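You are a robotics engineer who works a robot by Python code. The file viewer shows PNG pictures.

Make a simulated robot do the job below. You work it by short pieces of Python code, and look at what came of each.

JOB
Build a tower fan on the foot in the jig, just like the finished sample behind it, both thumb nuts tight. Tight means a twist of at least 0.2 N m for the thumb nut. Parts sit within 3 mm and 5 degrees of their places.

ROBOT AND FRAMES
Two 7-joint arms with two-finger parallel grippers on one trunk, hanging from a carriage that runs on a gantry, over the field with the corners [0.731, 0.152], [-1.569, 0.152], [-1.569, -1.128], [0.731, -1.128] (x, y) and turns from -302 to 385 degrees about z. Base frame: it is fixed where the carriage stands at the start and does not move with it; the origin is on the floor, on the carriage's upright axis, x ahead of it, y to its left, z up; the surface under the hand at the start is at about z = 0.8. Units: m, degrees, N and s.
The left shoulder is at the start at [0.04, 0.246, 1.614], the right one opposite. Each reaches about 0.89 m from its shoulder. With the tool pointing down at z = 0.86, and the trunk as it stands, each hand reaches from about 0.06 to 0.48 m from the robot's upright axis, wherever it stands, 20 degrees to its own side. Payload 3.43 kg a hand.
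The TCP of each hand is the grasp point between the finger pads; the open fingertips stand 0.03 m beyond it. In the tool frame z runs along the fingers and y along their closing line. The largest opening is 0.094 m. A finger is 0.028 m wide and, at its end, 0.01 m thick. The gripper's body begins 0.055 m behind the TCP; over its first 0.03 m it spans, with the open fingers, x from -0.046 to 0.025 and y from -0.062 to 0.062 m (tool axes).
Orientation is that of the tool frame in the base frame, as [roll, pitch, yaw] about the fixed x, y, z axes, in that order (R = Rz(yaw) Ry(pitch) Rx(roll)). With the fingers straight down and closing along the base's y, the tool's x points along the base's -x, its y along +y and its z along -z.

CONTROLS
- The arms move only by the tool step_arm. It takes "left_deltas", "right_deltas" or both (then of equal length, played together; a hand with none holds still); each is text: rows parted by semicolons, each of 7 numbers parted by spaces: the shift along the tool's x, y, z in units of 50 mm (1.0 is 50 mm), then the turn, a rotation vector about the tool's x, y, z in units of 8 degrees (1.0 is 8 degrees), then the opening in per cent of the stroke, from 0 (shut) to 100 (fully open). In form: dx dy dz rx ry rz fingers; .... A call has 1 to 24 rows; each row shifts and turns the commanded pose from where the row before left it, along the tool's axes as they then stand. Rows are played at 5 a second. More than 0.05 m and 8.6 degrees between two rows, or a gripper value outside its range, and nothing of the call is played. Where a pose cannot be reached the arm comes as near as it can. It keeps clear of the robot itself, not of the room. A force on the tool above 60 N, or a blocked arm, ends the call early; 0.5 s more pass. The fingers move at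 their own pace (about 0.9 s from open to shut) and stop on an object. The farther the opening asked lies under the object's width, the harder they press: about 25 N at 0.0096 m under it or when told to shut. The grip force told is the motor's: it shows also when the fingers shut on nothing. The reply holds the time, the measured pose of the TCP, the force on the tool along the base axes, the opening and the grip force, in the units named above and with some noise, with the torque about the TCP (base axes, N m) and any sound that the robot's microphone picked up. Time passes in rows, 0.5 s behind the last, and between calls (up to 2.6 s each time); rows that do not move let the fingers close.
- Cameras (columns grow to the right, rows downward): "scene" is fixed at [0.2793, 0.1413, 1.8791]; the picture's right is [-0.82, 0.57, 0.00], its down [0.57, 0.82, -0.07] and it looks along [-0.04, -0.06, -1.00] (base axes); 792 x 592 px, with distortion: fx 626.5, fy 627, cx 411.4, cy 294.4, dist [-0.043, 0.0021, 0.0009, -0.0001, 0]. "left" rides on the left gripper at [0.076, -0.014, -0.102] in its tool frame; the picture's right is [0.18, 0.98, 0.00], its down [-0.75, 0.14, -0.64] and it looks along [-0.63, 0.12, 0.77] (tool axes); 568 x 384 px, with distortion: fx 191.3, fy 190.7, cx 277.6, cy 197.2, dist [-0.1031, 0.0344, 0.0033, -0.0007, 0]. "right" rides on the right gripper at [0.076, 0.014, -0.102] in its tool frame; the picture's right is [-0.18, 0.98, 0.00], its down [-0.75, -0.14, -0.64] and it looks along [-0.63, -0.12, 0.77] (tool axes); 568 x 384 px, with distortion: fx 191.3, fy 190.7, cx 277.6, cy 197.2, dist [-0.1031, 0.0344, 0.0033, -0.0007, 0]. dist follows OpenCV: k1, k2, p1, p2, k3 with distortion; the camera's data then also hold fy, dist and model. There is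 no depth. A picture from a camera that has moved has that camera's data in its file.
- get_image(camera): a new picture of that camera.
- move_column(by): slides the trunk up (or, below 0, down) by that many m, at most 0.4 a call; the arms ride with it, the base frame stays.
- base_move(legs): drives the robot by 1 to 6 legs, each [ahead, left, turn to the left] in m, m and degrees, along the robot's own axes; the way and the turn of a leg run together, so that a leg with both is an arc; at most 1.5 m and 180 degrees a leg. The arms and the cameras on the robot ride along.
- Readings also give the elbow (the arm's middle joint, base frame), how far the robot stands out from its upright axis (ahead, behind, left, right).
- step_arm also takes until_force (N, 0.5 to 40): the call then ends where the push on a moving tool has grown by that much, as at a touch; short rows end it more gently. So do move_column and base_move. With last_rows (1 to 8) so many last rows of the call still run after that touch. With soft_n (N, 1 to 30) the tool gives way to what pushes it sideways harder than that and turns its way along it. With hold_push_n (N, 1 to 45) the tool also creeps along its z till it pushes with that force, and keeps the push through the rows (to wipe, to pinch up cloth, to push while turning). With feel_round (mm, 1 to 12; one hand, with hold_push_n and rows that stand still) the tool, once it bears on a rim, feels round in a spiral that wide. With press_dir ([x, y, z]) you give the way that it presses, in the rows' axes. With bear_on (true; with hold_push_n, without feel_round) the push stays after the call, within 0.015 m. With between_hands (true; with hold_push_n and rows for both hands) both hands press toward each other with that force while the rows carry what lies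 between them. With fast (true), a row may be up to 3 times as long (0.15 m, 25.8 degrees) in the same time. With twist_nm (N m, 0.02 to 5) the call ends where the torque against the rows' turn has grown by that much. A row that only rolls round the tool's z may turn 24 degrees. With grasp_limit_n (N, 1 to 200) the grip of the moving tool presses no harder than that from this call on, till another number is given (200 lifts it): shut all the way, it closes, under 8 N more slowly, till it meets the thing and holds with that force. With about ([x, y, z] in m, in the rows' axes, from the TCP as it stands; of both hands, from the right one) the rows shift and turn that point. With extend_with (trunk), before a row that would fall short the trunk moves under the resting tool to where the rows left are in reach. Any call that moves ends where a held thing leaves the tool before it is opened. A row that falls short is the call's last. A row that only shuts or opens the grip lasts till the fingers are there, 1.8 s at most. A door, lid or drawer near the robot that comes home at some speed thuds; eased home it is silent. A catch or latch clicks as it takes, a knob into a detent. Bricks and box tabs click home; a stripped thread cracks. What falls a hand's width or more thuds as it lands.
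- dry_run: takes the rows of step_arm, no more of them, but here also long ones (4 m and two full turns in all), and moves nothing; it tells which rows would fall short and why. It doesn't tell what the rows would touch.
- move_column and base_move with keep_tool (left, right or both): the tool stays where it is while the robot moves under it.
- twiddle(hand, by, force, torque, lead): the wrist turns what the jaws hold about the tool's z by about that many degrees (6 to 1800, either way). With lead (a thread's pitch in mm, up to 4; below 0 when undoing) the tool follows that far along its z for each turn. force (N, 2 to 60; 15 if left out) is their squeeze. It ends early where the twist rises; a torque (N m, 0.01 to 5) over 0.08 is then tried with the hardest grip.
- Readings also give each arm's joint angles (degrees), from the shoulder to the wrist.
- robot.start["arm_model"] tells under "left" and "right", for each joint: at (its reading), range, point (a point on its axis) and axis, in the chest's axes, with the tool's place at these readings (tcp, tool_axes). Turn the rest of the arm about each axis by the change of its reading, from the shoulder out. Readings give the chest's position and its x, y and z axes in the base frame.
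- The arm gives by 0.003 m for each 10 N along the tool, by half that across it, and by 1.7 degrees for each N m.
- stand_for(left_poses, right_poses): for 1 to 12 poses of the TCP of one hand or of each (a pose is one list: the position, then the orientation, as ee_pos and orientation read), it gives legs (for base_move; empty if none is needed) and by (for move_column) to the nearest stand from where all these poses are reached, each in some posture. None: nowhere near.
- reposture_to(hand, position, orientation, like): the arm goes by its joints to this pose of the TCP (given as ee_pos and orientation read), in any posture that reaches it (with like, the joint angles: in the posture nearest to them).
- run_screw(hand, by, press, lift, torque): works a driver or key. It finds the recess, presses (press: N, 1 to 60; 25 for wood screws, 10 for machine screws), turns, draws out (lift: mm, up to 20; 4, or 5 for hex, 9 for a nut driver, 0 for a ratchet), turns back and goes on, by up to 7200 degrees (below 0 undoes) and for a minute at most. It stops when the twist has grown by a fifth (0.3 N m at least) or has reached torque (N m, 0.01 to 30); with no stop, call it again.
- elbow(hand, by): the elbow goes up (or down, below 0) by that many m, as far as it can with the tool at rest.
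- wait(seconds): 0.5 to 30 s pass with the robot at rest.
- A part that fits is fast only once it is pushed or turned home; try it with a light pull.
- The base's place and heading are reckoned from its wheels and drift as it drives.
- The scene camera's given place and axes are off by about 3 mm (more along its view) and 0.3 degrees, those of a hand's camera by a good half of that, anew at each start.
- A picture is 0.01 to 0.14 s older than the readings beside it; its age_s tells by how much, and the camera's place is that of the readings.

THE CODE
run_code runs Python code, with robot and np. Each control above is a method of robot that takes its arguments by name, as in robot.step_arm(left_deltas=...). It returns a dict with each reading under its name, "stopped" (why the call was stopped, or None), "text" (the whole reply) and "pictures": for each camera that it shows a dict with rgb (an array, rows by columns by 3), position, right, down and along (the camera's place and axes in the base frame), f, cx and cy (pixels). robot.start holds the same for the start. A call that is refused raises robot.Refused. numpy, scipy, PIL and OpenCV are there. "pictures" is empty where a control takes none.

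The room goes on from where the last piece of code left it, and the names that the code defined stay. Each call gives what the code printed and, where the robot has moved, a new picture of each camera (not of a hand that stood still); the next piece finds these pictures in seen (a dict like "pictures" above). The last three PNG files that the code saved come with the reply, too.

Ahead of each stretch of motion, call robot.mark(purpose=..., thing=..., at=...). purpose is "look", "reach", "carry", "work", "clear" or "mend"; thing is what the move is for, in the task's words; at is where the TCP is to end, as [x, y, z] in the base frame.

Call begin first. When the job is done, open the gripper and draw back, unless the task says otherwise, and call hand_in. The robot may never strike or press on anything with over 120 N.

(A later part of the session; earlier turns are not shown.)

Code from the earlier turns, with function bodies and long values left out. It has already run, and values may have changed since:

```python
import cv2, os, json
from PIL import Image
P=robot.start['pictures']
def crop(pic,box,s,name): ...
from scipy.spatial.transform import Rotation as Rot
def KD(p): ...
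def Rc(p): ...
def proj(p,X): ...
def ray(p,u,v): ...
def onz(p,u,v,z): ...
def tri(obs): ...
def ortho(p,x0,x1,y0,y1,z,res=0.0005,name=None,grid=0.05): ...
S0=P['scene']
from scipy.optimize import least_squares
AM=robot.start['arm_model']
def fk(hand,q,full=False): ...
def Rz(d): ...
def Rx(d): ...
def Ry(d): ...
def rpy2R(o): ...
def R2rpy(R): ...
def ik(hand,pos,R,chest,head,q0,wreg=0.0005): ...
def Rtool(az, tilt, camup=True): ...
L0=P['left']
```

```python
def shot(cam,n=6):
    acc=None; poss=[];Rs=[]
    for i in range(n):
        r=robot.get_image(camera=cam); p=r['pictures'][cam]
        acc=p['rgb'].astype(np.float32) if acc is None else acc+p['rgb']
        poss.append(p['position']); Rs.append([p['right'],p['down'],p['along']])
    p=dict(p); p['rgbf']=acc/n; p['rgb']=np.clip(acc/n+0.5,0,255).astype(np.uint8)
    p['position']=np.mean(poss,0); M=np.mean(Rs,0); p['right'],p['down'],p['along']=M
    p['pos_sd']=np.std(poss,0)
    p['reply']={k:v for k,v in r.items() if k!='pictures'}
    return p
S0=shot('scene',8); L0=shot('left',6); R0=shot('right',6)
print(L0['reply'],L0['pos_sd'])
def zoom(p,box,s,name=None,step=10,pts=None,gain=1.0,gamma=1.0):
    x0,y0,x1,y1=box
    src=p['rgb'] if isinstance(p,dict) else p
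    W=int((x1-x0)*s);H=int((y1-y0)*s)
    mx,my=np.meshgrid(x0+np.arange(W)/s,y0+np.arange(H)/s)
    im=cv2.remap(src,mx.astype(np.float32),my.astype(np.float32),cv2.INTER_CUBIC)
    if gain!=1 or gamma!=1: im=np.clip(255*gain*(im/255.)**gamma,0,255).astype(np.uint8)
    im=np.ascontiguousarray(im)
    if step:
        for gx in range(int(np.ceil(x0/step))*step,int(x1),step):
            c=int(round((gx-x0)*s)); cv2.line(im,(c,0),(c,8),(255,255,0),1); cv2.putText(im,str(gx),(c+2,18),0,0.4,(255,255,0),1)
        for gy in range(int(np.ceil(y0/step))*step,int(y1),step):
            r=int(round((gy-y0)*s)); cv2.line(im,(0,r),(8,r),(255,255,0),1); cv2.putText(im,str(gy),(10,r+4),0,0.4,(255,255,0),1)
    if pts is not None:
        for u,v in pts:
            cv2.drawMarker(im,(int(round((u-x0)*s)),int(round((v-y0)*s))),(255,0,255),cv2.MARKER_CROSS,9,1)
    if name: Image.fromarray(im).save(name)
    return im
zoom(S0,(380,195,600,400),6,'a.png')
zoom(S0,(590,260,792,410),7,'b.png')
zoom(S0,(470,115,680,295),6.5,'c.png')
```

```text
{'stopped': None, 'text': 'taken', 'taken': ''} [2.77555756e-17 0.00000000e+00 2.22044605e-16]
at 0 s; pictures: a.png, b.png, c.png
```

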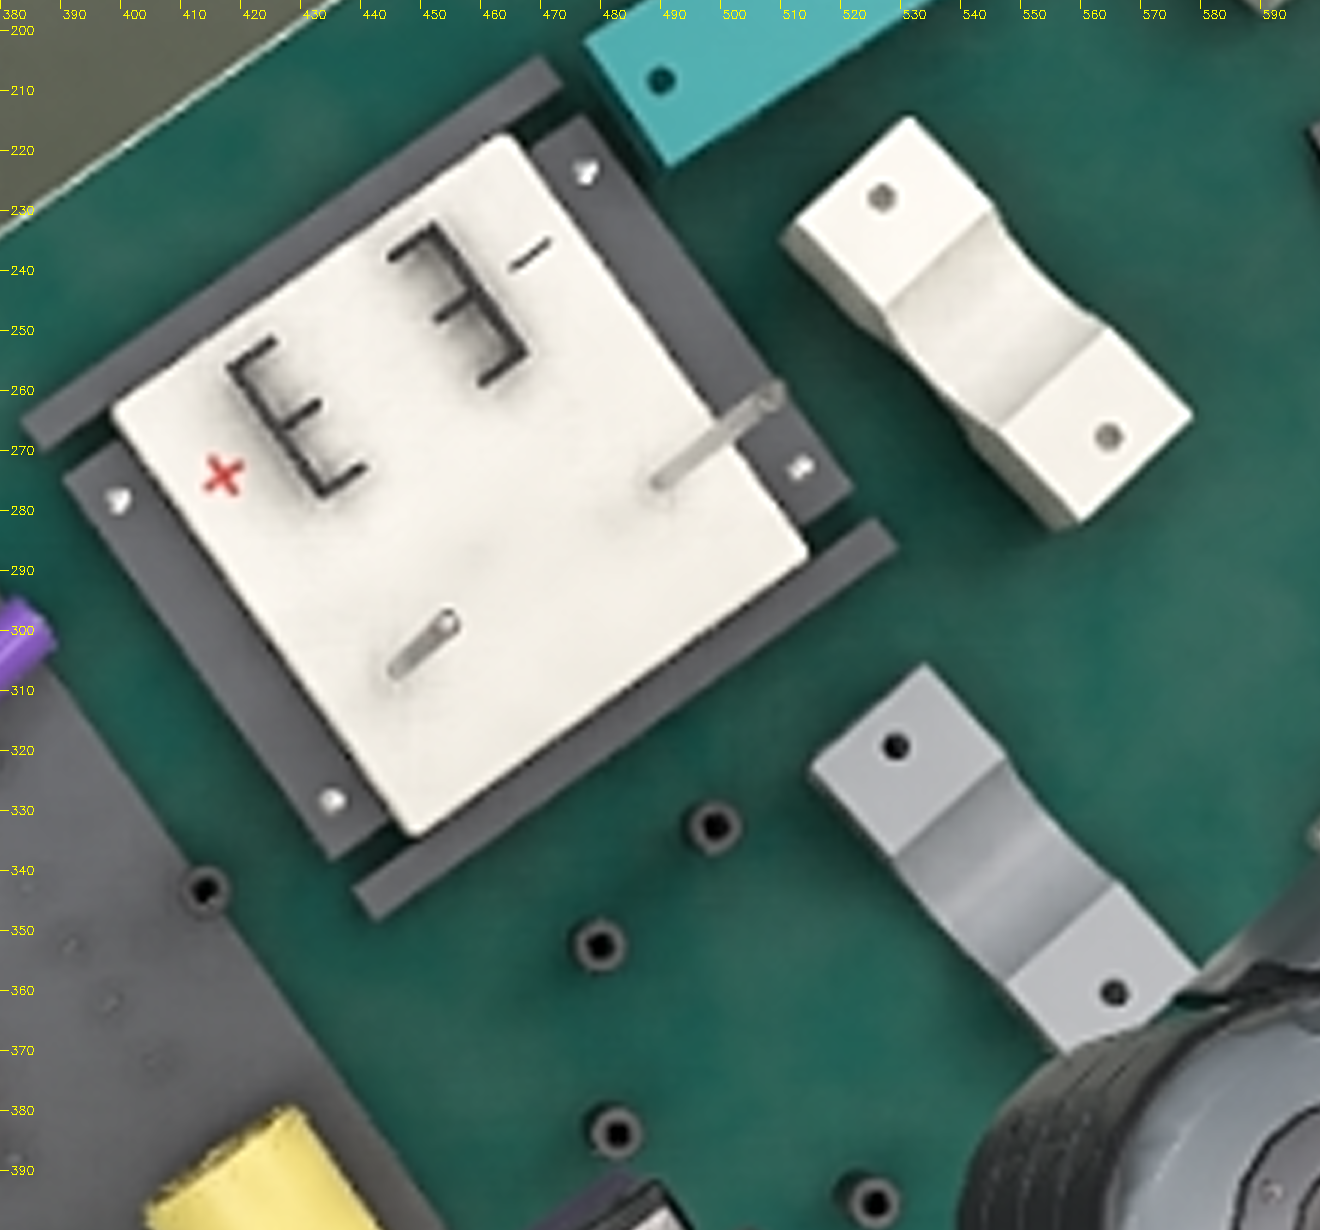

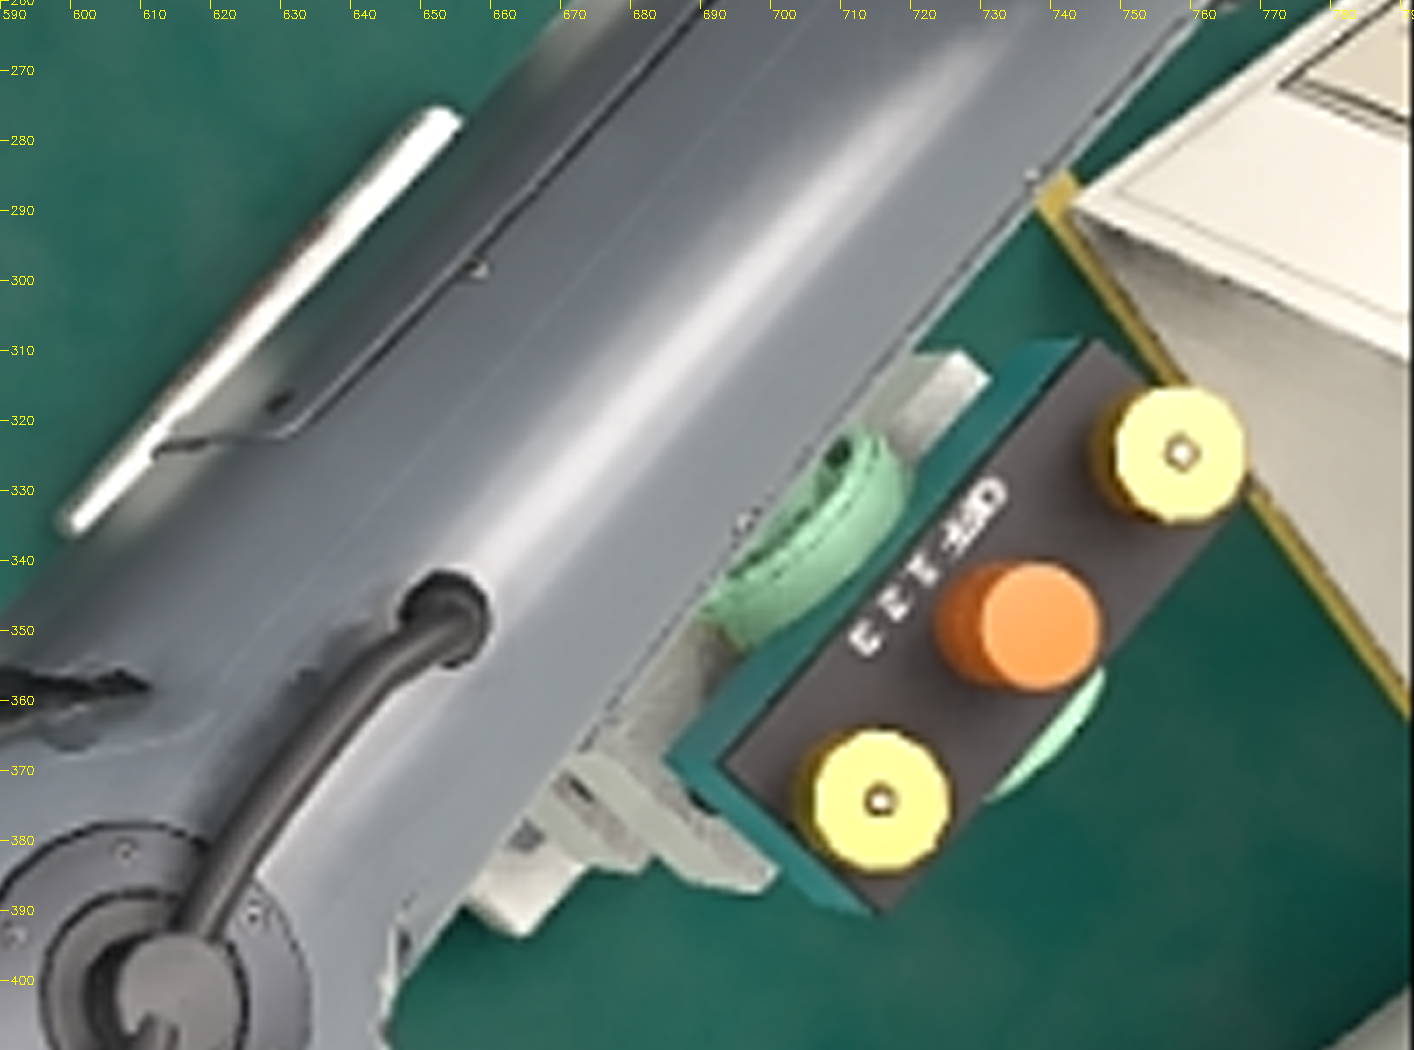

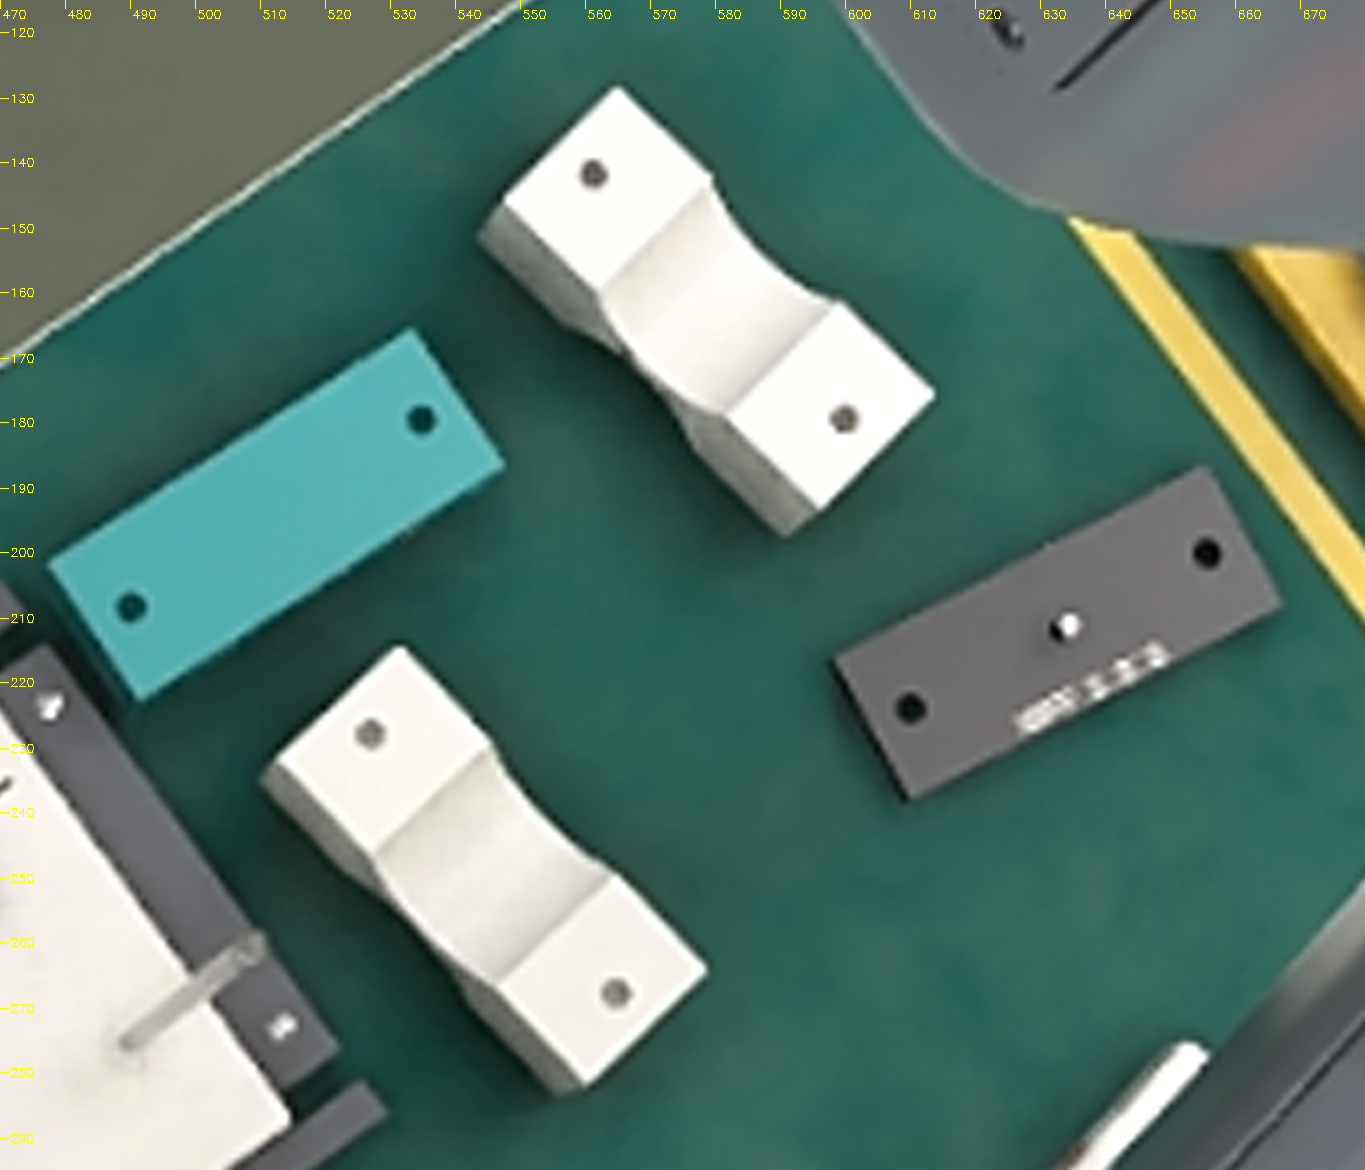

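```python
np.set_printoptions(precision=4,suppress=True,linewidth=160)
def blob(p,u,v,r=4.5,dark=True,ch=None,it=3):
    im=p.get('rgbf',p['rgb']).astype(float); g=im.mean(2) if ch is None else im[:,:,ch]
    for _ in range(it):
        x0,x1,y0,y1=int(u-r-3),int(u+r+4),int(v-r-3),int(v+r+4)
        X,Y=np.meshgrid(np.arange(x0,x1),np.arange(y0,y1)); d=np.hypot(X-u,Y-v); G=g[y0:y1,x0:x1]
        bg=np.median(G[(d>r-0.8)&(d<r+0.8)])
        w=(bg-G) if dark else (G-bg); pk=w[d<r].max(); w=np.clip(w/pk-0.15,0,0.6)*(d<r)
        u=(w*X).sum()/w.sum(); v=(w*Y).sum()/w.sum()
    area=(np.clip(((bg-G) if dark else (G-bg))/pk,0,1)*(d<r)).sum()
    return u,v,2*np.sqrt(area/np.pi)
H={'grey':[(529.3,319.3),(565.7,360.3)],'whiteB':[(526.9,227.8),(564.8,267.8)],'whiteA':[(561.3,141.7),(600,179.4)],'teal':[(490.2,208.4),(534.8,179.5)],'panel':[(610.1,223.9),(655.7,200)]}
for k,v in H.items():
    b=[blob(S0,*q,r=4) for q in v]; H[k]=[x[:2] for x in b]
    a0,a1=[onz(S0,x[0],x[1],0.8) for x in b]
    d=np.linalg.norm(a1-a0)
    print(k,np.round(b,2).tolist(),a0,a1,'d@0.8',round(d,5),'ang',round(np.degrees(np.arctan2(*(a1-a0)[[1,0]])),2))
# vertical edges
def vert(p,top,bot,zb=0.8):
    B=onz(p,*bot,zb); r=ray(p,*top); c=p['position']
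    t=np.dot(B[:2]-c[:2],r[:2])/np.dot(r[:2],r[:2]); return B,(c+t*r)
print('whiteA',vert(S0,(470+818/6.5,115+511/6.5),(470+786/6.5,115+538/6.5)))
print('whiteA',vert(S0,(470+504/6.5,115+201/6.5),(470+476/6.5,115+236/6.5)))
print('rodL',vert(S0,(380+768/6,195+397/6),(380+657/6,195+484/6),0.815))
print('rodR',vert(S0,(380+447/6,195+622/6),(380+397/6,195+672/6),0.815))
for z in [1.02,1.03,1.04,1.05]:
    a=onz(S0,590+1181/7,260+453/7,z);b=onz(S0,590+881/7,260+801/7,z)
    c=onz(S0,380+768/6,195+397/6,z);d=onz(S0,380+447/6,195+622/6,z)
    print(z,a,b,np.linalg.norm(a-b),c,d,np.linalg.norm(c-d))
print('sample foot',onz(S0,590+521/7,260+937/7,0.815),onz(S0,590+72/7,260+533/7,0.815),onz(S0,590+438/7,260+106/7,0.815))
```

```text
grey [[529.27, 319.41, 4.1], [565.68, 360.45, 4.48]] [0.0948 0.2323 0.8   ] [0.0846 0.3256 0.8   ] d@0.8 0.09386 ang 96.24
whiteB [[526.95, 227.87, 4.21], [564.77, 267.75, 4.15]] [0.0047 0.1008 0.8   ] [-0.0083  0.1952  0.8   ] d@0.8 0.0953 ang 97.84
whiteA [[561.28, 141.75, 4.24], [599.86, 179.48, 4.11]] [-0.1355  0.0112  0.8   ] [-0.1514  0.1049  0.8   ] d@0.8 0.09501 ang 99.6
teal [[490.15, 208.44, 4.45], [534.78, 179.57, 4.29]] [0.0374 0.0361 0.8   ] [-0.0569  0.0394  0.8   ] d@0.8 0.09434 ang 178.04
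panel [[610.06, 223.96, 4.34], [655.66, 200.12, 4.22]] [-0.119   0.1788  0.8   ] [-0.2108  0.191   0.8   ] d@0.8 0.09256 ang 172.42
whiteA (array([-0.119 ,  0.1221,  0.8   ]), array([-0.1189,  0.1217,  0.8305]))
whiteA (array([-0.099 ,  0.0069,  0.8   ]), array([-0.0993,  0.0076,  0.8325]))
rodL (array([0.1094, 0.1314, 0.815 ]), array([0.1094, 0.1317, 1.0196]))
rodR (array([0.2009, 0.1325, 0.815 ]), array([0.201 , 0.1316, 1.0309]))
1.02 [-0.1255  0.4041  1.02  ] [-0.0348  0.4238  1.02  ] 0.09289509880593348 [0.1095 0.1317 1.02  ] [0.2    0.1315 1.02  ] 0.09054600090661478
1.03 [-0.1208  0.4011  1.03  ] [-0.0311  0.4205  1.03  ] 0.09181379163789793 [0.1114 0.1318 1.03  ] [0.2009 0.1316 1.03  ] 0.08949203744593953
1.04 [-0.1161  0.398   1.04  ] [-0.0274  0.4172  1.04  ] 0.09073248446986251 [0.1134 0.1319 1.04  ] [0.2019 0.1317 1.04  ] 0.08843807398526421
1.05 [-0.1114  0.3949  1.05  ] [-0.0238  0.4139  1.05  ] 0.0896511773018269 [0.1154 0.132  1.05  ] [0.2028 0.1318 1.05  ] 0.0873841105245889
sample foot [-0.0175  0.4661  0.815 ] [0.0147 0.3239 0.815 ] [-0.1212  0.2918  0.815 ]
at 0 s; pictures: none, as the robot has not moved
```

```python
def pose(r,h): return np.array(r[h+'_ee_pos'],float),rpy2R(r[h+'_orientation'])
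def plane_view(p,O,ex,ey,xr,yr,res,name=None,grid=0.01,gamma=1.0,gain=1.0):
    xs=np.arange(xr[0],xr[1],res);ys=np.arange(yr[1],yr[0],-res)
    X,Y=np.meshgrid(xs,ys)
    W=np.array(O)+X.ravel()[:,None]*np.array(ex)+Y.ravel()[:,None]*np.array(ey)
    uv=proj(p,W).astype(np.float32)
    im=cv2.remap(p['rgb'],uv[:,0].reshape(X.shape),uv[:,1].reshape(X.shape),cv2.INTER_CUBIC)
    im=np.ascontiguousarray(np.clip(255*gain*(im/255.)**gamma,0,255).astype(np.uint8))
    if grid:
        gxs=np.arange(np.ceil(xr[0]/grid)*grid,xr[1],grid); gys=np.arange(np.ceil(yr[0]/grid)*grid,yr[1],grid)
        for gx in gxs:
            c=int(round((gx-xr[0])/res)); cv2.putText(im,'%.0f'%(gx*1000),(c-8,12),0,0.4,(255,255,0),1)
            for gy in gys:
                r=int(round((yr[1]-gy)/res)); cv2.drawMarker(im,(c,r),(255,0,255),cv2.MARKER_CROSS,5,1)
        for gy in gys:
            r=int(round((yr[1]-gy)/res)); cv2.putText(im,'%.0f'%(gy*1000),(2,r+4),0,0.4,(255,255,0),1)
    if name: Image.fromarray(im).save(name)
    return im
ims=[]
for h,p in [('left',L0),('right',R0)]:
    T,R=pose(robot.start,h)
    for s in (1,-1):
        ims.append(plane_view(p,T+R[:,1]*0.047*s,R[:,0],R[:,2],(-0.03,0.03),(-0.06,0.045),0.00018,gamma=0.6))
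Image.fromarray(np.hstack(ims)).save('a.png')
zoom(S0,(180,240,380,400),6.5,'b.png',gamma=0.7)
zoom(S0,(450,360,650,540),6.5,'c.png',gamma=0.7)
```

```text
at 0 s; pictures: a.png, b.png, c.png
```

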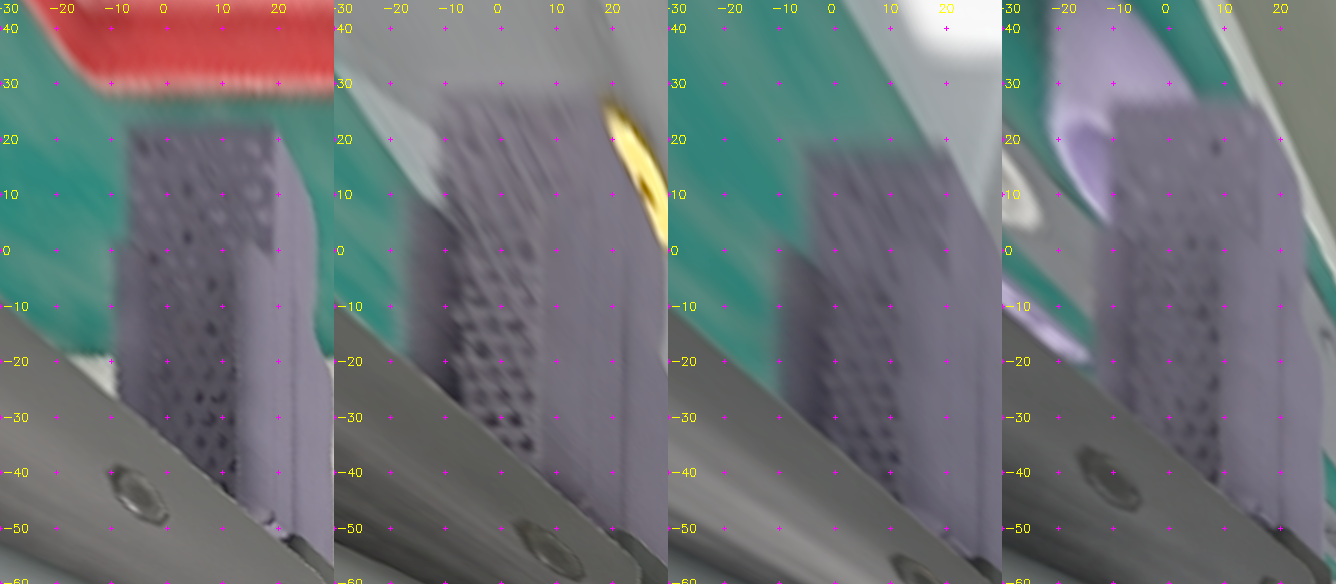

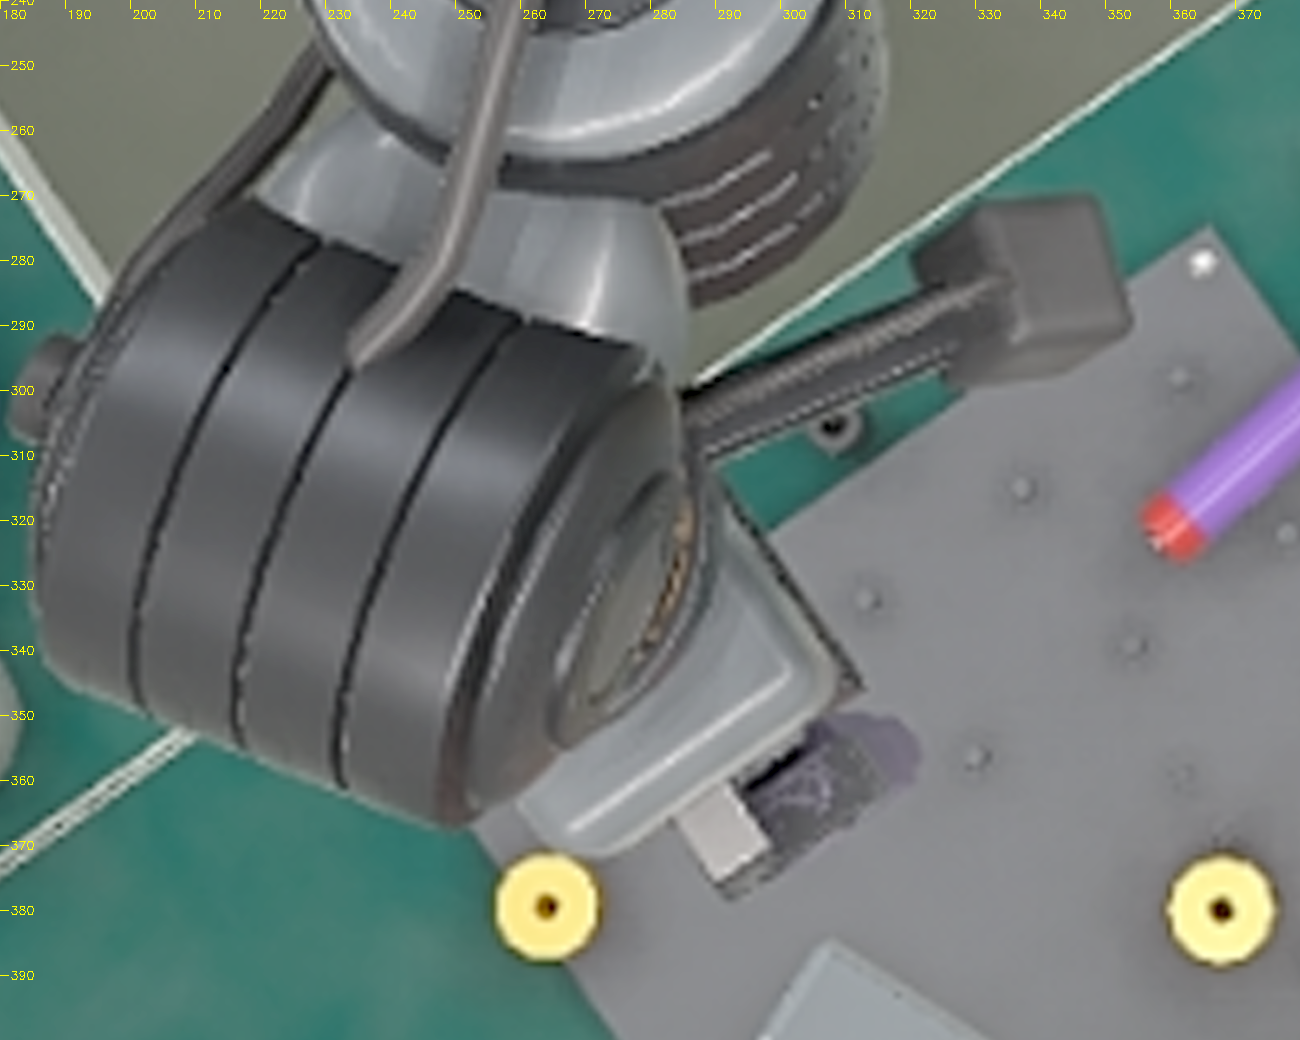

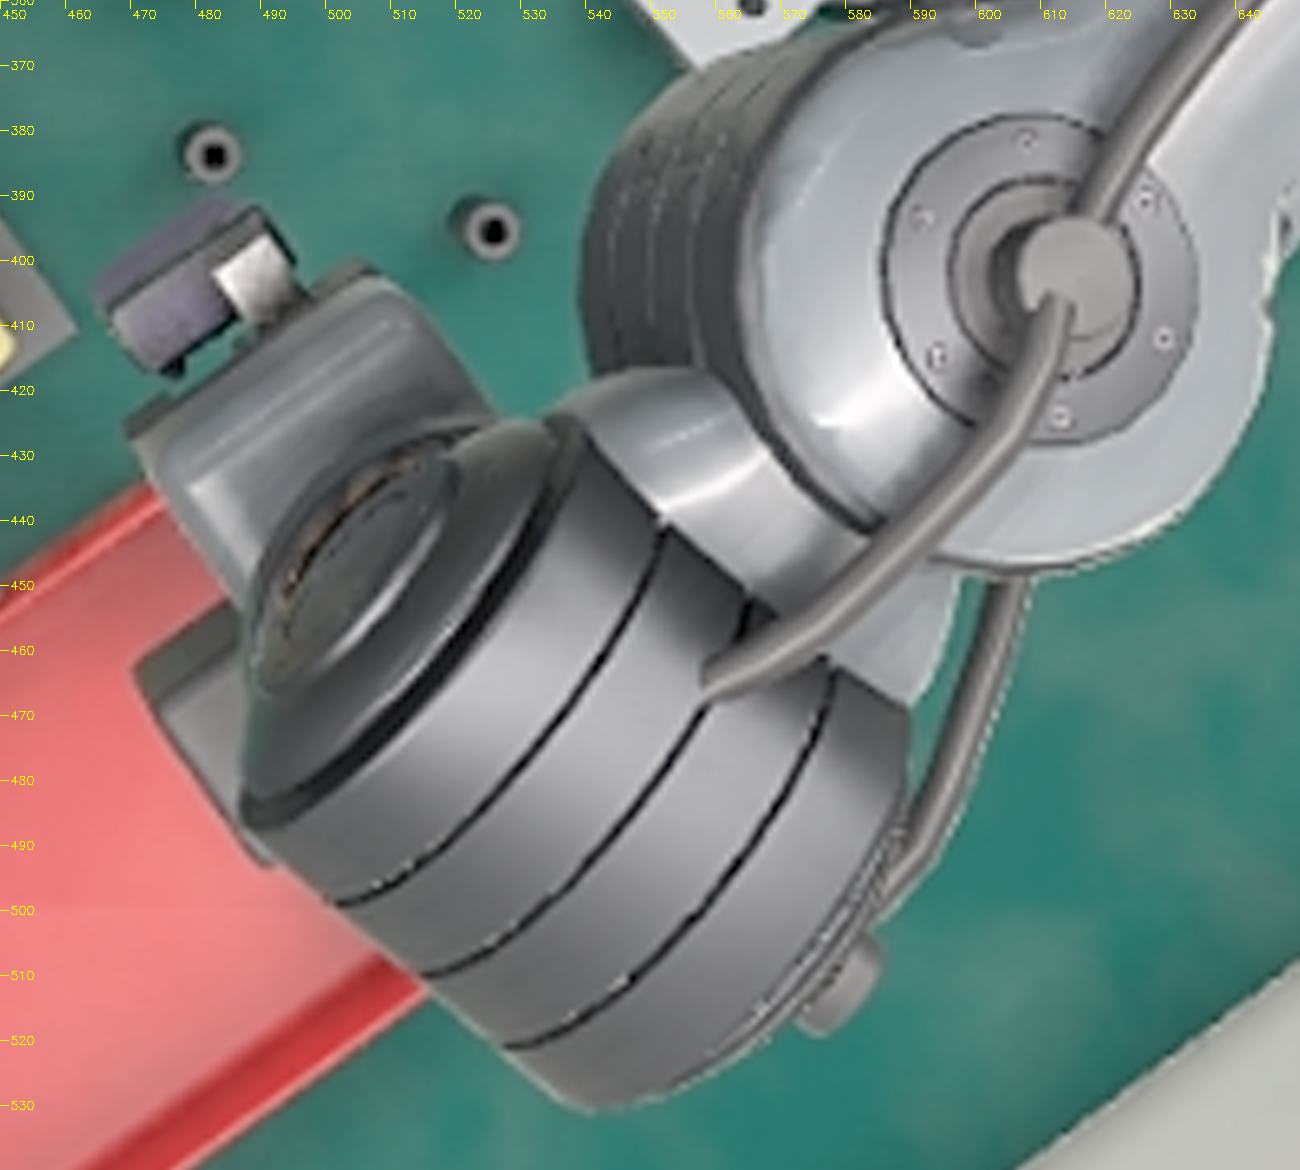

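```python
def best_ik(hand,pos,R,chest,head,n=14,seed=0):
    rng=np.random.default_rng(seed); rg=np.array(AM[hand]['range']); mid=rg.mean(1); half=(rg[:,1]-rg[:,0])/2
    out=[]
    for i in range(n):
        q0=np.array([0,20,0,90,0,-50,0.])+rng.normal(0,1,7)*[25,15,35,20,30,40,100]
        q,e,a=ik(hand,pos,R,np.array(chest,float),head,q0)
        if e<1 and a<0.5: out.append((np.min(half-np.abs(q-mid)),q))
    out.sort(key=lambda x:-x[0])
    return (round(out[0][0]),np.round(out[0][1]).astype(int).tolist()) if out else None
print('G1',best_ik('left',(0.087,0.333,0.833),Rtool(-83.8,50),(0,0,1.46),0))
for chest in [(0.154,-0.22,1.46),(0.154,-0.30,1.42)]:
    print(chest)
    for nm,h,pos,R in [('plLo up','left',(0.10,0.132,0.85),Rtool(0,50)),('plHi up','left',(0.10,0.132,1.08),Rtool(0,50)),
        ('plLo dn','left',(0.10,0.132,0.85),Rtool(0,45,False)),('plHi dn','left',(0.10,0.132,1.08),Rtool(0,45,False)),
        ('A up','left',(-0.12,0.005,0.84),Rtool(99.6,50)),('B up','left',(0.015,0.092,0.84),Rtool(97.8,50)),
        ('B dn','left',(0.015,0.092,0.84),Rtool(97.8,45,False)),
        ('R plLo up','right',(0.21,0.132,0.87),Rtool(180,50)),('R plHi up','right',(0.21,0.132,1.08),Rtool(180,50)),
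        ('drum dn','right',(0.495,0.22,0.84),Rtool(90,50,False)),('drum pl','right',(0.154,0.10,0.86),Rtool(90,50,False)),
        ('nut','right',(0.2,0.132,1.07),Rtool(0,0)),('panel','left',(-0.163,0.185,0.835),Rtool(180,0)),('spacer','left',(0.166,0.33,0.835),Rtool(0,50))]:
        print(' ',nm,best_ik(h,pos,R,chest,90,n=10))
```

```text
G1 (12, [-37, 35, 8, 75, -72, 8, 140])
(0.154, -0.22, 1.46)
  plLo up (11, [2, 5, -3, 66, -73, -31, 154])
  plHi up (23, [21, 44, -43, 116, -61, -8, -142])
  plLo dn (43, [22, 32, -64, 78, -41, -1, 11])
  plHi dn (26, [35, 48, -59, 118, -55, -9, 46])
  A up (27, [-32, 35, -46, 96, 48, -16, -145])
  B up (20, [1, 26, -81, 85, 64, -37, -141])
  B dn (37, [-21, 14, -44, 92, 44, -26, 17])
  R plLo up (10, [2, 8, -7, 72, -74, -28, 161])
  R plHi up (23, [21, 44, -43, 116, -61, -7, -142])
  drum dn (62, [2, 46, -56, 82, 22, -20, 58])
  drum pl (26, [-8, 6, -67, 79, 58, -27, 17])
  nut None
  panel (35, [1, 12, 5, 76, -48, -74, -49])
  spacer None
(0.154, -0.3, 1.42)
  plLo up (8, [15, 5, -3, 57, -76, -32, 159])
  plHi up (16, [35, 38, -43, 105, -68, -2, -139])
  plLo dn (37, [57, 31, -110, 76, -17, 15, 42])
  plHi dn (30, [55, 46, -71, 108, -54, 2, 51])
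  A up (30, [-11, 45, -66, 102, 54, -33, -137])
  B up (20, [-3, 22, -61, 91, 52, -37, -152])
  B dn (39, [-9, 18, -49, 94, 45, -39, 21])
  R plLo up (6, [14, 8, -8, 63, -78, -29, 166])
  R plHi up (16, [35, 39, -43, 105, -68, -2, -139])
  drum dn (64, [29, 50, -82, 80, 17, -27, 77])
  drum pl (28, [-1, 5, -62, 83, 54, -35, 14])
  nut None
  panel (31, [13, 8, 9, 69, -41, -81, -59])
  spacer None
at 0 s; pictures: none, as the robot has not moved
```

```python
from scipy.spatial.transform import Slerp
import pickle
ST={'r':robot.start}
CMD={h:list(pose(robot.start,h))+[100.] for h in ('left','right')}
LOG=[]
def upd(r):
    if 'left_ee_pos' in r or 'right_ee_pos' in r:
        d=dict(ST['r']); d.update({k:v for k,v in r.items() if k!='pictures'}); ST['r']=d
    LOG.append({k:v for k,v in r.items() if k!='pictures'})
    return r
def cur(h): return pose(ST['r'],h)
def sync(h=None):
    for k in ([h] if h else ['left','right']): CMD[k][0],CMD[k][1]=cur(k)
def rang(A,B): return np.degrees(np.linalg.norm(Rot.from_matrix(A.T@B).as_rotvec()))
def dense(way,blend=0.03,n=60):
    # way: list of (pos,R,open); rounded corners by quadratic Bezier
    def mix(a,b,t):
        return (a[0]*(1-t)+b[0]*t, a[1]@Rot.from_rotvec(Rot.from_matrix(a[1].T@b[1]).as_rotvec()*t).as_matrix(), a[2]*(1-t)+b[2]*t)
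    way=[(np.array(w[0],float),np.array(w[1]),float(w[2])) for w in way]
    out=[way[0]]; last=way[0]
    for i in range(1,len(way)):
        if i<len(way)-1:
            bl=blend[i-1] if isinstance(blend,(list,tuple)) else blend
            l0=np.linalg.norm(way[i][0]-way[i-1][0]);l1=np.linalg.norm(way[i+1][0]-way[i][0])
            a=mix(way[i],way[i-1],min(0.5,bl/max(l0,1e-6))); b=mix(way[i],way[i+1],min(0.5,bl/max(l1,1e-6)))
            out+=[mix(last,a,t) for t in np.linspace(0,1,n)[1:]]
            out+=[mix(mix(a,way[i],t),mix(way[i],b,t),t) for t in np.linspace(0,1,n//2)[1:]]
            last=b
        else: out+=[mix(last,way[i],t) for t in np.linspace(0,1,n)[1:]]
    return out,mix
def timed(way,v=0.04,w=7.5,blend=0.03,N=None,acc=2.5):
    D,mix=dense(way,blend)
    ds=[max(np.linalg.norm(b[0]-a[0])/v,rang(a[1],b[1])/w,abs(a[2]-b[2])/60,1e-9) for a,b in zip(D[:-1],D[1:])]
    s=np.r_[0,np.cumsum(ds)]; L=s[-1]
    def prof(n):
        k=np.arange(n)+0.5; return np.minimum(1,np.minimum(k+0.3,n-k+0.3)/acc)
    n=1
    while prof(n).sum()<L: n+=1
    if N: n=max(n,N)
    sp=prof(n); ss=np.cumsum(sp)/sp.sum()*L
    out=[]
    for x in ss:
        i=min(len(ds)-1,max(0,np.searchsorted(s,x)-1)); out.append(mix(D[i],D[i+1],min(1,(x-s[i])/ds[i])))
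    return out
def rows(start,poses):
    p,R=start[0].copy(),start[1].copy(); o=[]
    for q,Q,g in poses:
        d=R.T@(q-p)/0.05; w=np.degrees(Rot.from_matrix(R.T@Q).as_rotvec())/8
        o.append(' '.join('%.5f'%x for x in np.r_[d,w])+' %.2f'%np.clip(g,0,100)); p,R=q,Q
    return o
def plan(left=None,right=None,**kw):
    W={h:[tuple(CMD[h])]+[(x[0],x[1] if x[1] is not None else CMD[h][1],x[2] if x[2] is not None else CMD[h][2]) for x in w] for h,w in (('left',left),('right',right)) if w}
    T={h:timed(w,**kw) for h,w in W.items()}
    n=max(len(t) for t in T.values()); kw=dict(kw); kw['N']=n
    return {h:timed(w,**kw) for h,w in W.items()}
def brief(r,hs=('left','right')):
    s=ST['r']
    print('t',s['time_s'],'stopped:',r.get('stopped'),'| base',s['robot x, y, heading'],'chest',s['chest position'])
    for h in hs:
        p,R=cur(h); e=np.degrees(Rot.from_matrix(R@CMD[h][1].T).as_rotvec())
        print(' ',h,p,'err mm',np.round((p-CMD[h][0])*1000,1),'deg',np.round(e,2),'F',s[h+'_ft_force'],'M',s[h+'_moment'],'open',s[h+'_opening'],'grip',s[h+'_grasp_force'],'q',s[h+'_joint angles'])
    ex=[l for l in r['text'].split('\n') if not any(l.startswith(k) for k in ('time_s','left_ee','left_or','left_ft','left_mo','left_op','left_gr','left_jo','left_el','right_ee','right_or','right_ft','right_mo','right_op','right_gr','right_jo','right_el','trunk tr','robot x','stands out','chest '))]
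    if ex: print('  >>',' | '.join(ex))
def play(T,hold=0,quiet=False,**kw):
    T={h:list(t)+[t[-1]]*hold for h,t in T.items()}
    n=len(next(iter(T.values()))); k=int(np.ceil(n/24)); m=int(np.ceil(n/k)); i=0
    while i<n:
        a={h+'_deltas':'; '.join(rows(CMD[h],t[i:i+m])) for h,t in T.items()}
        r=upd(robot.step_arm(**a,**kw))
        for h,t in T.items(): CMD[h]=list(t[min(n,i+m)-1])
        i+=m
        if r['stopped']: break
    if not quiet: brief(r,list(T))
    if r['stopped']:
        for h in T: sync(h)
    return r
def dry(T):
    for h,t in T.items():
        k=int(np.ceil(len(t)/24)); tt=t[::-1][::k][::-1]
        r=robot.dry_run(**{h+'_deltas':'; '.join(rows(CMD[h],tt))}); print(h,len(t),'rows; dry:',r['text'])
# ---- clearance model
def hand_pts(h,op):
    sy=-1 if h=='left' else 1; g=0.094*op/200
    def box(x,y,z,d=0.006):
        G=np.meshgrid(*[np.linspace(a,b,max(2,int((b-a)/d)+1)) for a,b in (x,y,z)]); return np.c_[[v.ravel() for v in G]].T
    parts={}
    parts['finger']=np.vstack([box((-.014,.014),(g,g+.010),(0,.03),.004),box((-.014,.014),(-g-.010,-g),(0,.03),.004),box((-.014,.014),(g,g+.016),(-.055,0)),box((-.014,.014),(-g-.016,-g),(-.055,0))])
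    parts['body']=np.vstack([box((-.027,.027),(-.064,.064),(-.135,-.055),.009),box((-.048,-.025),(-.025,.025),(-.13,-.055),.008),box((-.02,.02),(-g-.025,g+.025),(-.07,-.045),.008)])
    al=np.array([-.63,-.12*sy,.77]); rt=np.array([-.18*sy,.98,0]); dn=np.cross(al,rt); c=np.array([.076,.014*sy,-.102])
    B=box((-.015,.015),(-.015,.015),(-.028,0.003)); cam=c+B[:,:1]*rt+B[:,1:2]*dn+B[:,2:]*al
    parts['cam']=np.vstack([cam,np.linspace(c-al*.015,[.02,0,-.14],10)])
    return parts
def arm_spheres(h,q,chest,head):
    p,R,pts,ax=fk(h,q,True); Rb=Rz(head); pts=pts@Rb.T+chest; ax=ax@Rb.T
    S={}
    S['upper']=(np.linspace(pts[1],pts[3],8),0.06); S['fore']=(np.linspace(pts[3],pts[4],10),0.047)
    S['j5']=(np.array([pts[4]+ax[4]*t for t in(-.025,0,.025)]),0.053); S['j6']=(np.array([pts[5]+ax[5]*t for t in(-.02,0,.02)]+[pts[6]]),0.051)
    return S
ENV={}
def ebox(name,c,size,yaw=0): ENV[name]=(np.array(c,float),np.array(size,float)/2,Rz(yaw))
def sdf(o,X):
    c,hs,R=o; q=np.abs((X-c)@R)-hs
    return np.linalg.norm(np.maximum(q,0),axis=1)+np.minimum(q.max(1),0)
def check(T,chest=None,head=None,q0=None,skip=(),lim=0.03,dz=0):
    chest=np.array(ST['r']['chest position'] if chest is None else chest,float); head=ST['r']['robot x, y, heading'][2] if head is None else head
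    res={}
    for h,t in T.items():
        q=np.array(ST['r'][h+'_joint angles'] if q0 is None else q0,float); best={}; worst=0
        for i,(p,R,g) in enumerate(t):
            q,e,a=ik(h,p,R,chest,head,q); worst=max(worst,e)
            items={k:(v@R.T+p,0) for k,v in hand_pts(h,g).items()}; items.update(arm_spheres(h,q,chest,head))
            for k,(X,rad) in items.items():
                for nm,o in ENV.items():
                    if nm in skip: continue
                    d=sdf(o,X).min()-rad
                    if d<lim and d<best.get((k,nm),(9,))[0]: best[(k,nm)]=(round(d*1000),i)if False else (d,i)
        print(h,len(t),'rows, ik err mm %.1f'%worst,'q end',np.round(q).astype(int).tolist(),'near:',['%s-%s %.0fmm@%d'%(k[0],k[1],v[0]*1000,v[1]) for k,v in sorted(best.items(),key=lambda x:x[1][0])])
        res[h]=q
    return res
ebox('table',(0.2,0.285,0.75),(2,0.65,0.1)); ebox('wall',(0,0.71,1.3),(3,0.2,1))
ebox('rodL',(0.1088,0.1317,0.92),(.006,.006,.215)); ebox('rodR',(0.2008,0.1317,0.92),(.006,.006,.215))
ebox('jig',(0.155,0.098,0.807),(.185,.178,.016)); ebox('holder',(0.154,0.057,0.824),(.076,.05,.018))
ebox('sample',(-0.077,0.411,0.92),(.122,.075,.245),12); ebox('samplefoot',(-0.069,0.379,0.818),(.142,.152,.036),12.5)
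ebox('card',(-0.39,0.47,0.95),(.3,.25,.3)); ebox('tray',(0.367,0.41,0.82),(.22,.15,.04))
ebox('grey',(0.0934,0.276,0.81),(.118,.042,.02),96.2); ebox('whiteB',(0.007,0.148,0.817),(.118,.042,.034),97.8); ebox('whiteA',(-0.13,0.061,0.817),(.118,.042,.034),99.6)
ebox('teal',(-0.003,0.040,0.812),(.118,.044,.025),-2); ebox('panel',(-0.163,0.185,0.803),(.118,.044,.006),-7.6)
for nm,x in (('dY',0.321),('dG',0.406),('dB',0.492)): ebox(nm,(x,0.249,0.829),(.052,.072,.054))
for i,(x,y) in enumerate([(0.154,0.219),(0.199,0.227),(0.225,0.272),(0.178,0.329),(0.281,0.152),(0.39,-0.003)]): ebox('sp%d'%i,(x,y,0.8125),(.015,.015,.025))
def hv(az): return np.array([np.cos(np.radians(az)),np.sin(np.radians(az)),0])
Z=np.array([0,0,1.])
gfar=onz(S0,*H['grey'][1],0.8205); gnear=onz(S0,*H['grey'][0],0.8205); print(gfar,gnear)
azG=96.24-180; RG=Rtool(azG,45,False)
gripG=gfar+hv(azG)*(0.002-0.0113); gripG[2]=0.8+0.004+0.031; print(gripG)
preG=gripG+Z*0.05
T=plan(left=[(preG+Z*0.13,RG,72)],right=[((0.27,-0.16,1.145),None,45)])
check(T); dry(T)
qq=check({'left':[(preG,RG,72),(gripG,RG,72)]},chest=(0,0,1.4834),q0=check(T)['left'])
```

```text
[0.0883 0.3221 0.8205] [0.0983 0.2306 0.8205]
[0.0873 0.3313 0.835 ]
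left 15 rows, ik err mm 22.9 q end [16, -21, 113, 92, -36, -113, -153] near: ['body-sample 26mm@14']
right 15 rows, ik err mm 0.0 q end [-22, 12, -23, 126, 10, -102, 17] near: []
left 15 rows; dry: left hand would fall short: row 5, 6, 7, 8, 9, 10, 11, 12, 13, 14 (row 5: the arm would meet the robot's body; short by 0.015 m and 7.0 degrees; another posture of the arm reaches the last pose; with extend_with the robot looks for a place from which the rows are in reach)
right 15 rows; dry: every row is in reach
left 15 rows, ik err mm 22.9 q end [16, -21, 113, 92, -36, -113, -153] near: ['body-sample 26mm@14']
right 15 rows, ik err mm 0.0 q end [-22, 12, -23, 126, 10, -102, 17] near: []
left 2 rows, ik err mm 18.6 q end [12, -18, 108, 82, -36, -110, -149] near: ['j5-sample -4mm@0', 'finger-table 4mm@1', 'fore-sample 6mm@0', 'finger-grey 13mm@1', 'finger-samplefoot 22mm@1', 'body-samplefoot 23mm@1', 'j6-sample 24mm@0', 'body-sample 26mm@0']
at 0 s; pictures: scene
```

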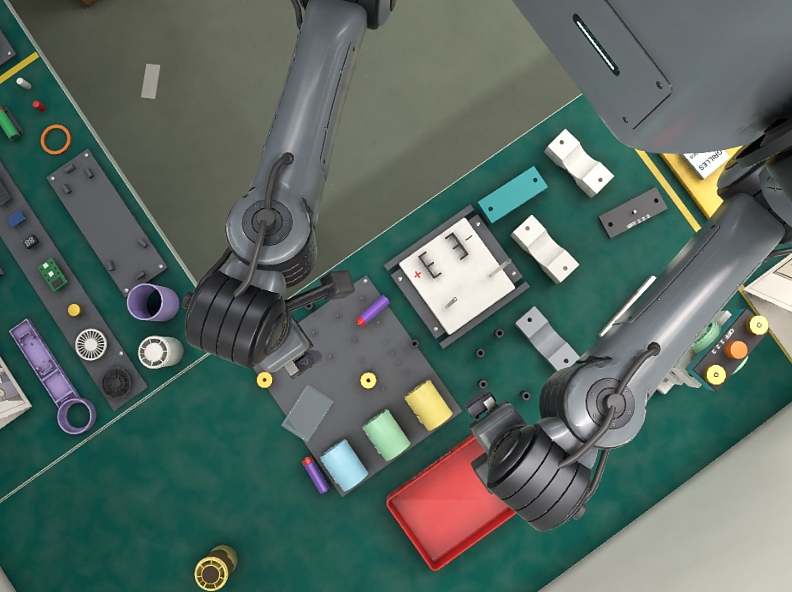

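```python
robot.mark(purpose='reach',thing='stand facing the jig',at=[0.117,0.19,1.147])
r=upd(robot.base_move(legs=[[-0.036,-0.278,90]])); sync(); brief(r)
S1=shot('scene',6); L1=shot('left',4); R1=shot('right',4)
zoom(S1,(590,260,792,410),7,'a.png')
zoom(L1,(0,0,568,384),2.5,'b.png',step=20)
zoom(R1,(0,0,568,384),2.5,'c.png',step=20)
```

```text
t 4.2 stopped: None | base [0.1561, -0.2015, 90.8] chest [0.1562, -0.2007, 1.6131]
  left [-0.1442  0.053   1.1446] err mm [0. 0. 0.] deg [0. 0. 0.] F [-0.2, 0.3, -0.7] M [0.01, 0.02, 0.01] open 0.0938 grip 0.1 q [-29.0, -5.0, 10.1, 129.4, 3.5, -99.9, -14.7]
  right [0.1135 0.1905 1.1467] err mm [0. 0. 0.] deg [0. 0. 0.] F [0.2, 0.4, -0.8] M [0.02, -0.02, -0.03] open 0.0941 grip 0.1 q [9.0, -5.5, -41.3, 92.5, 8.1, -103.1, 33.6]
  >> cut short: leg 1
at 4 s; pictures: scene, right, left, a.png, b.png, c.png
```

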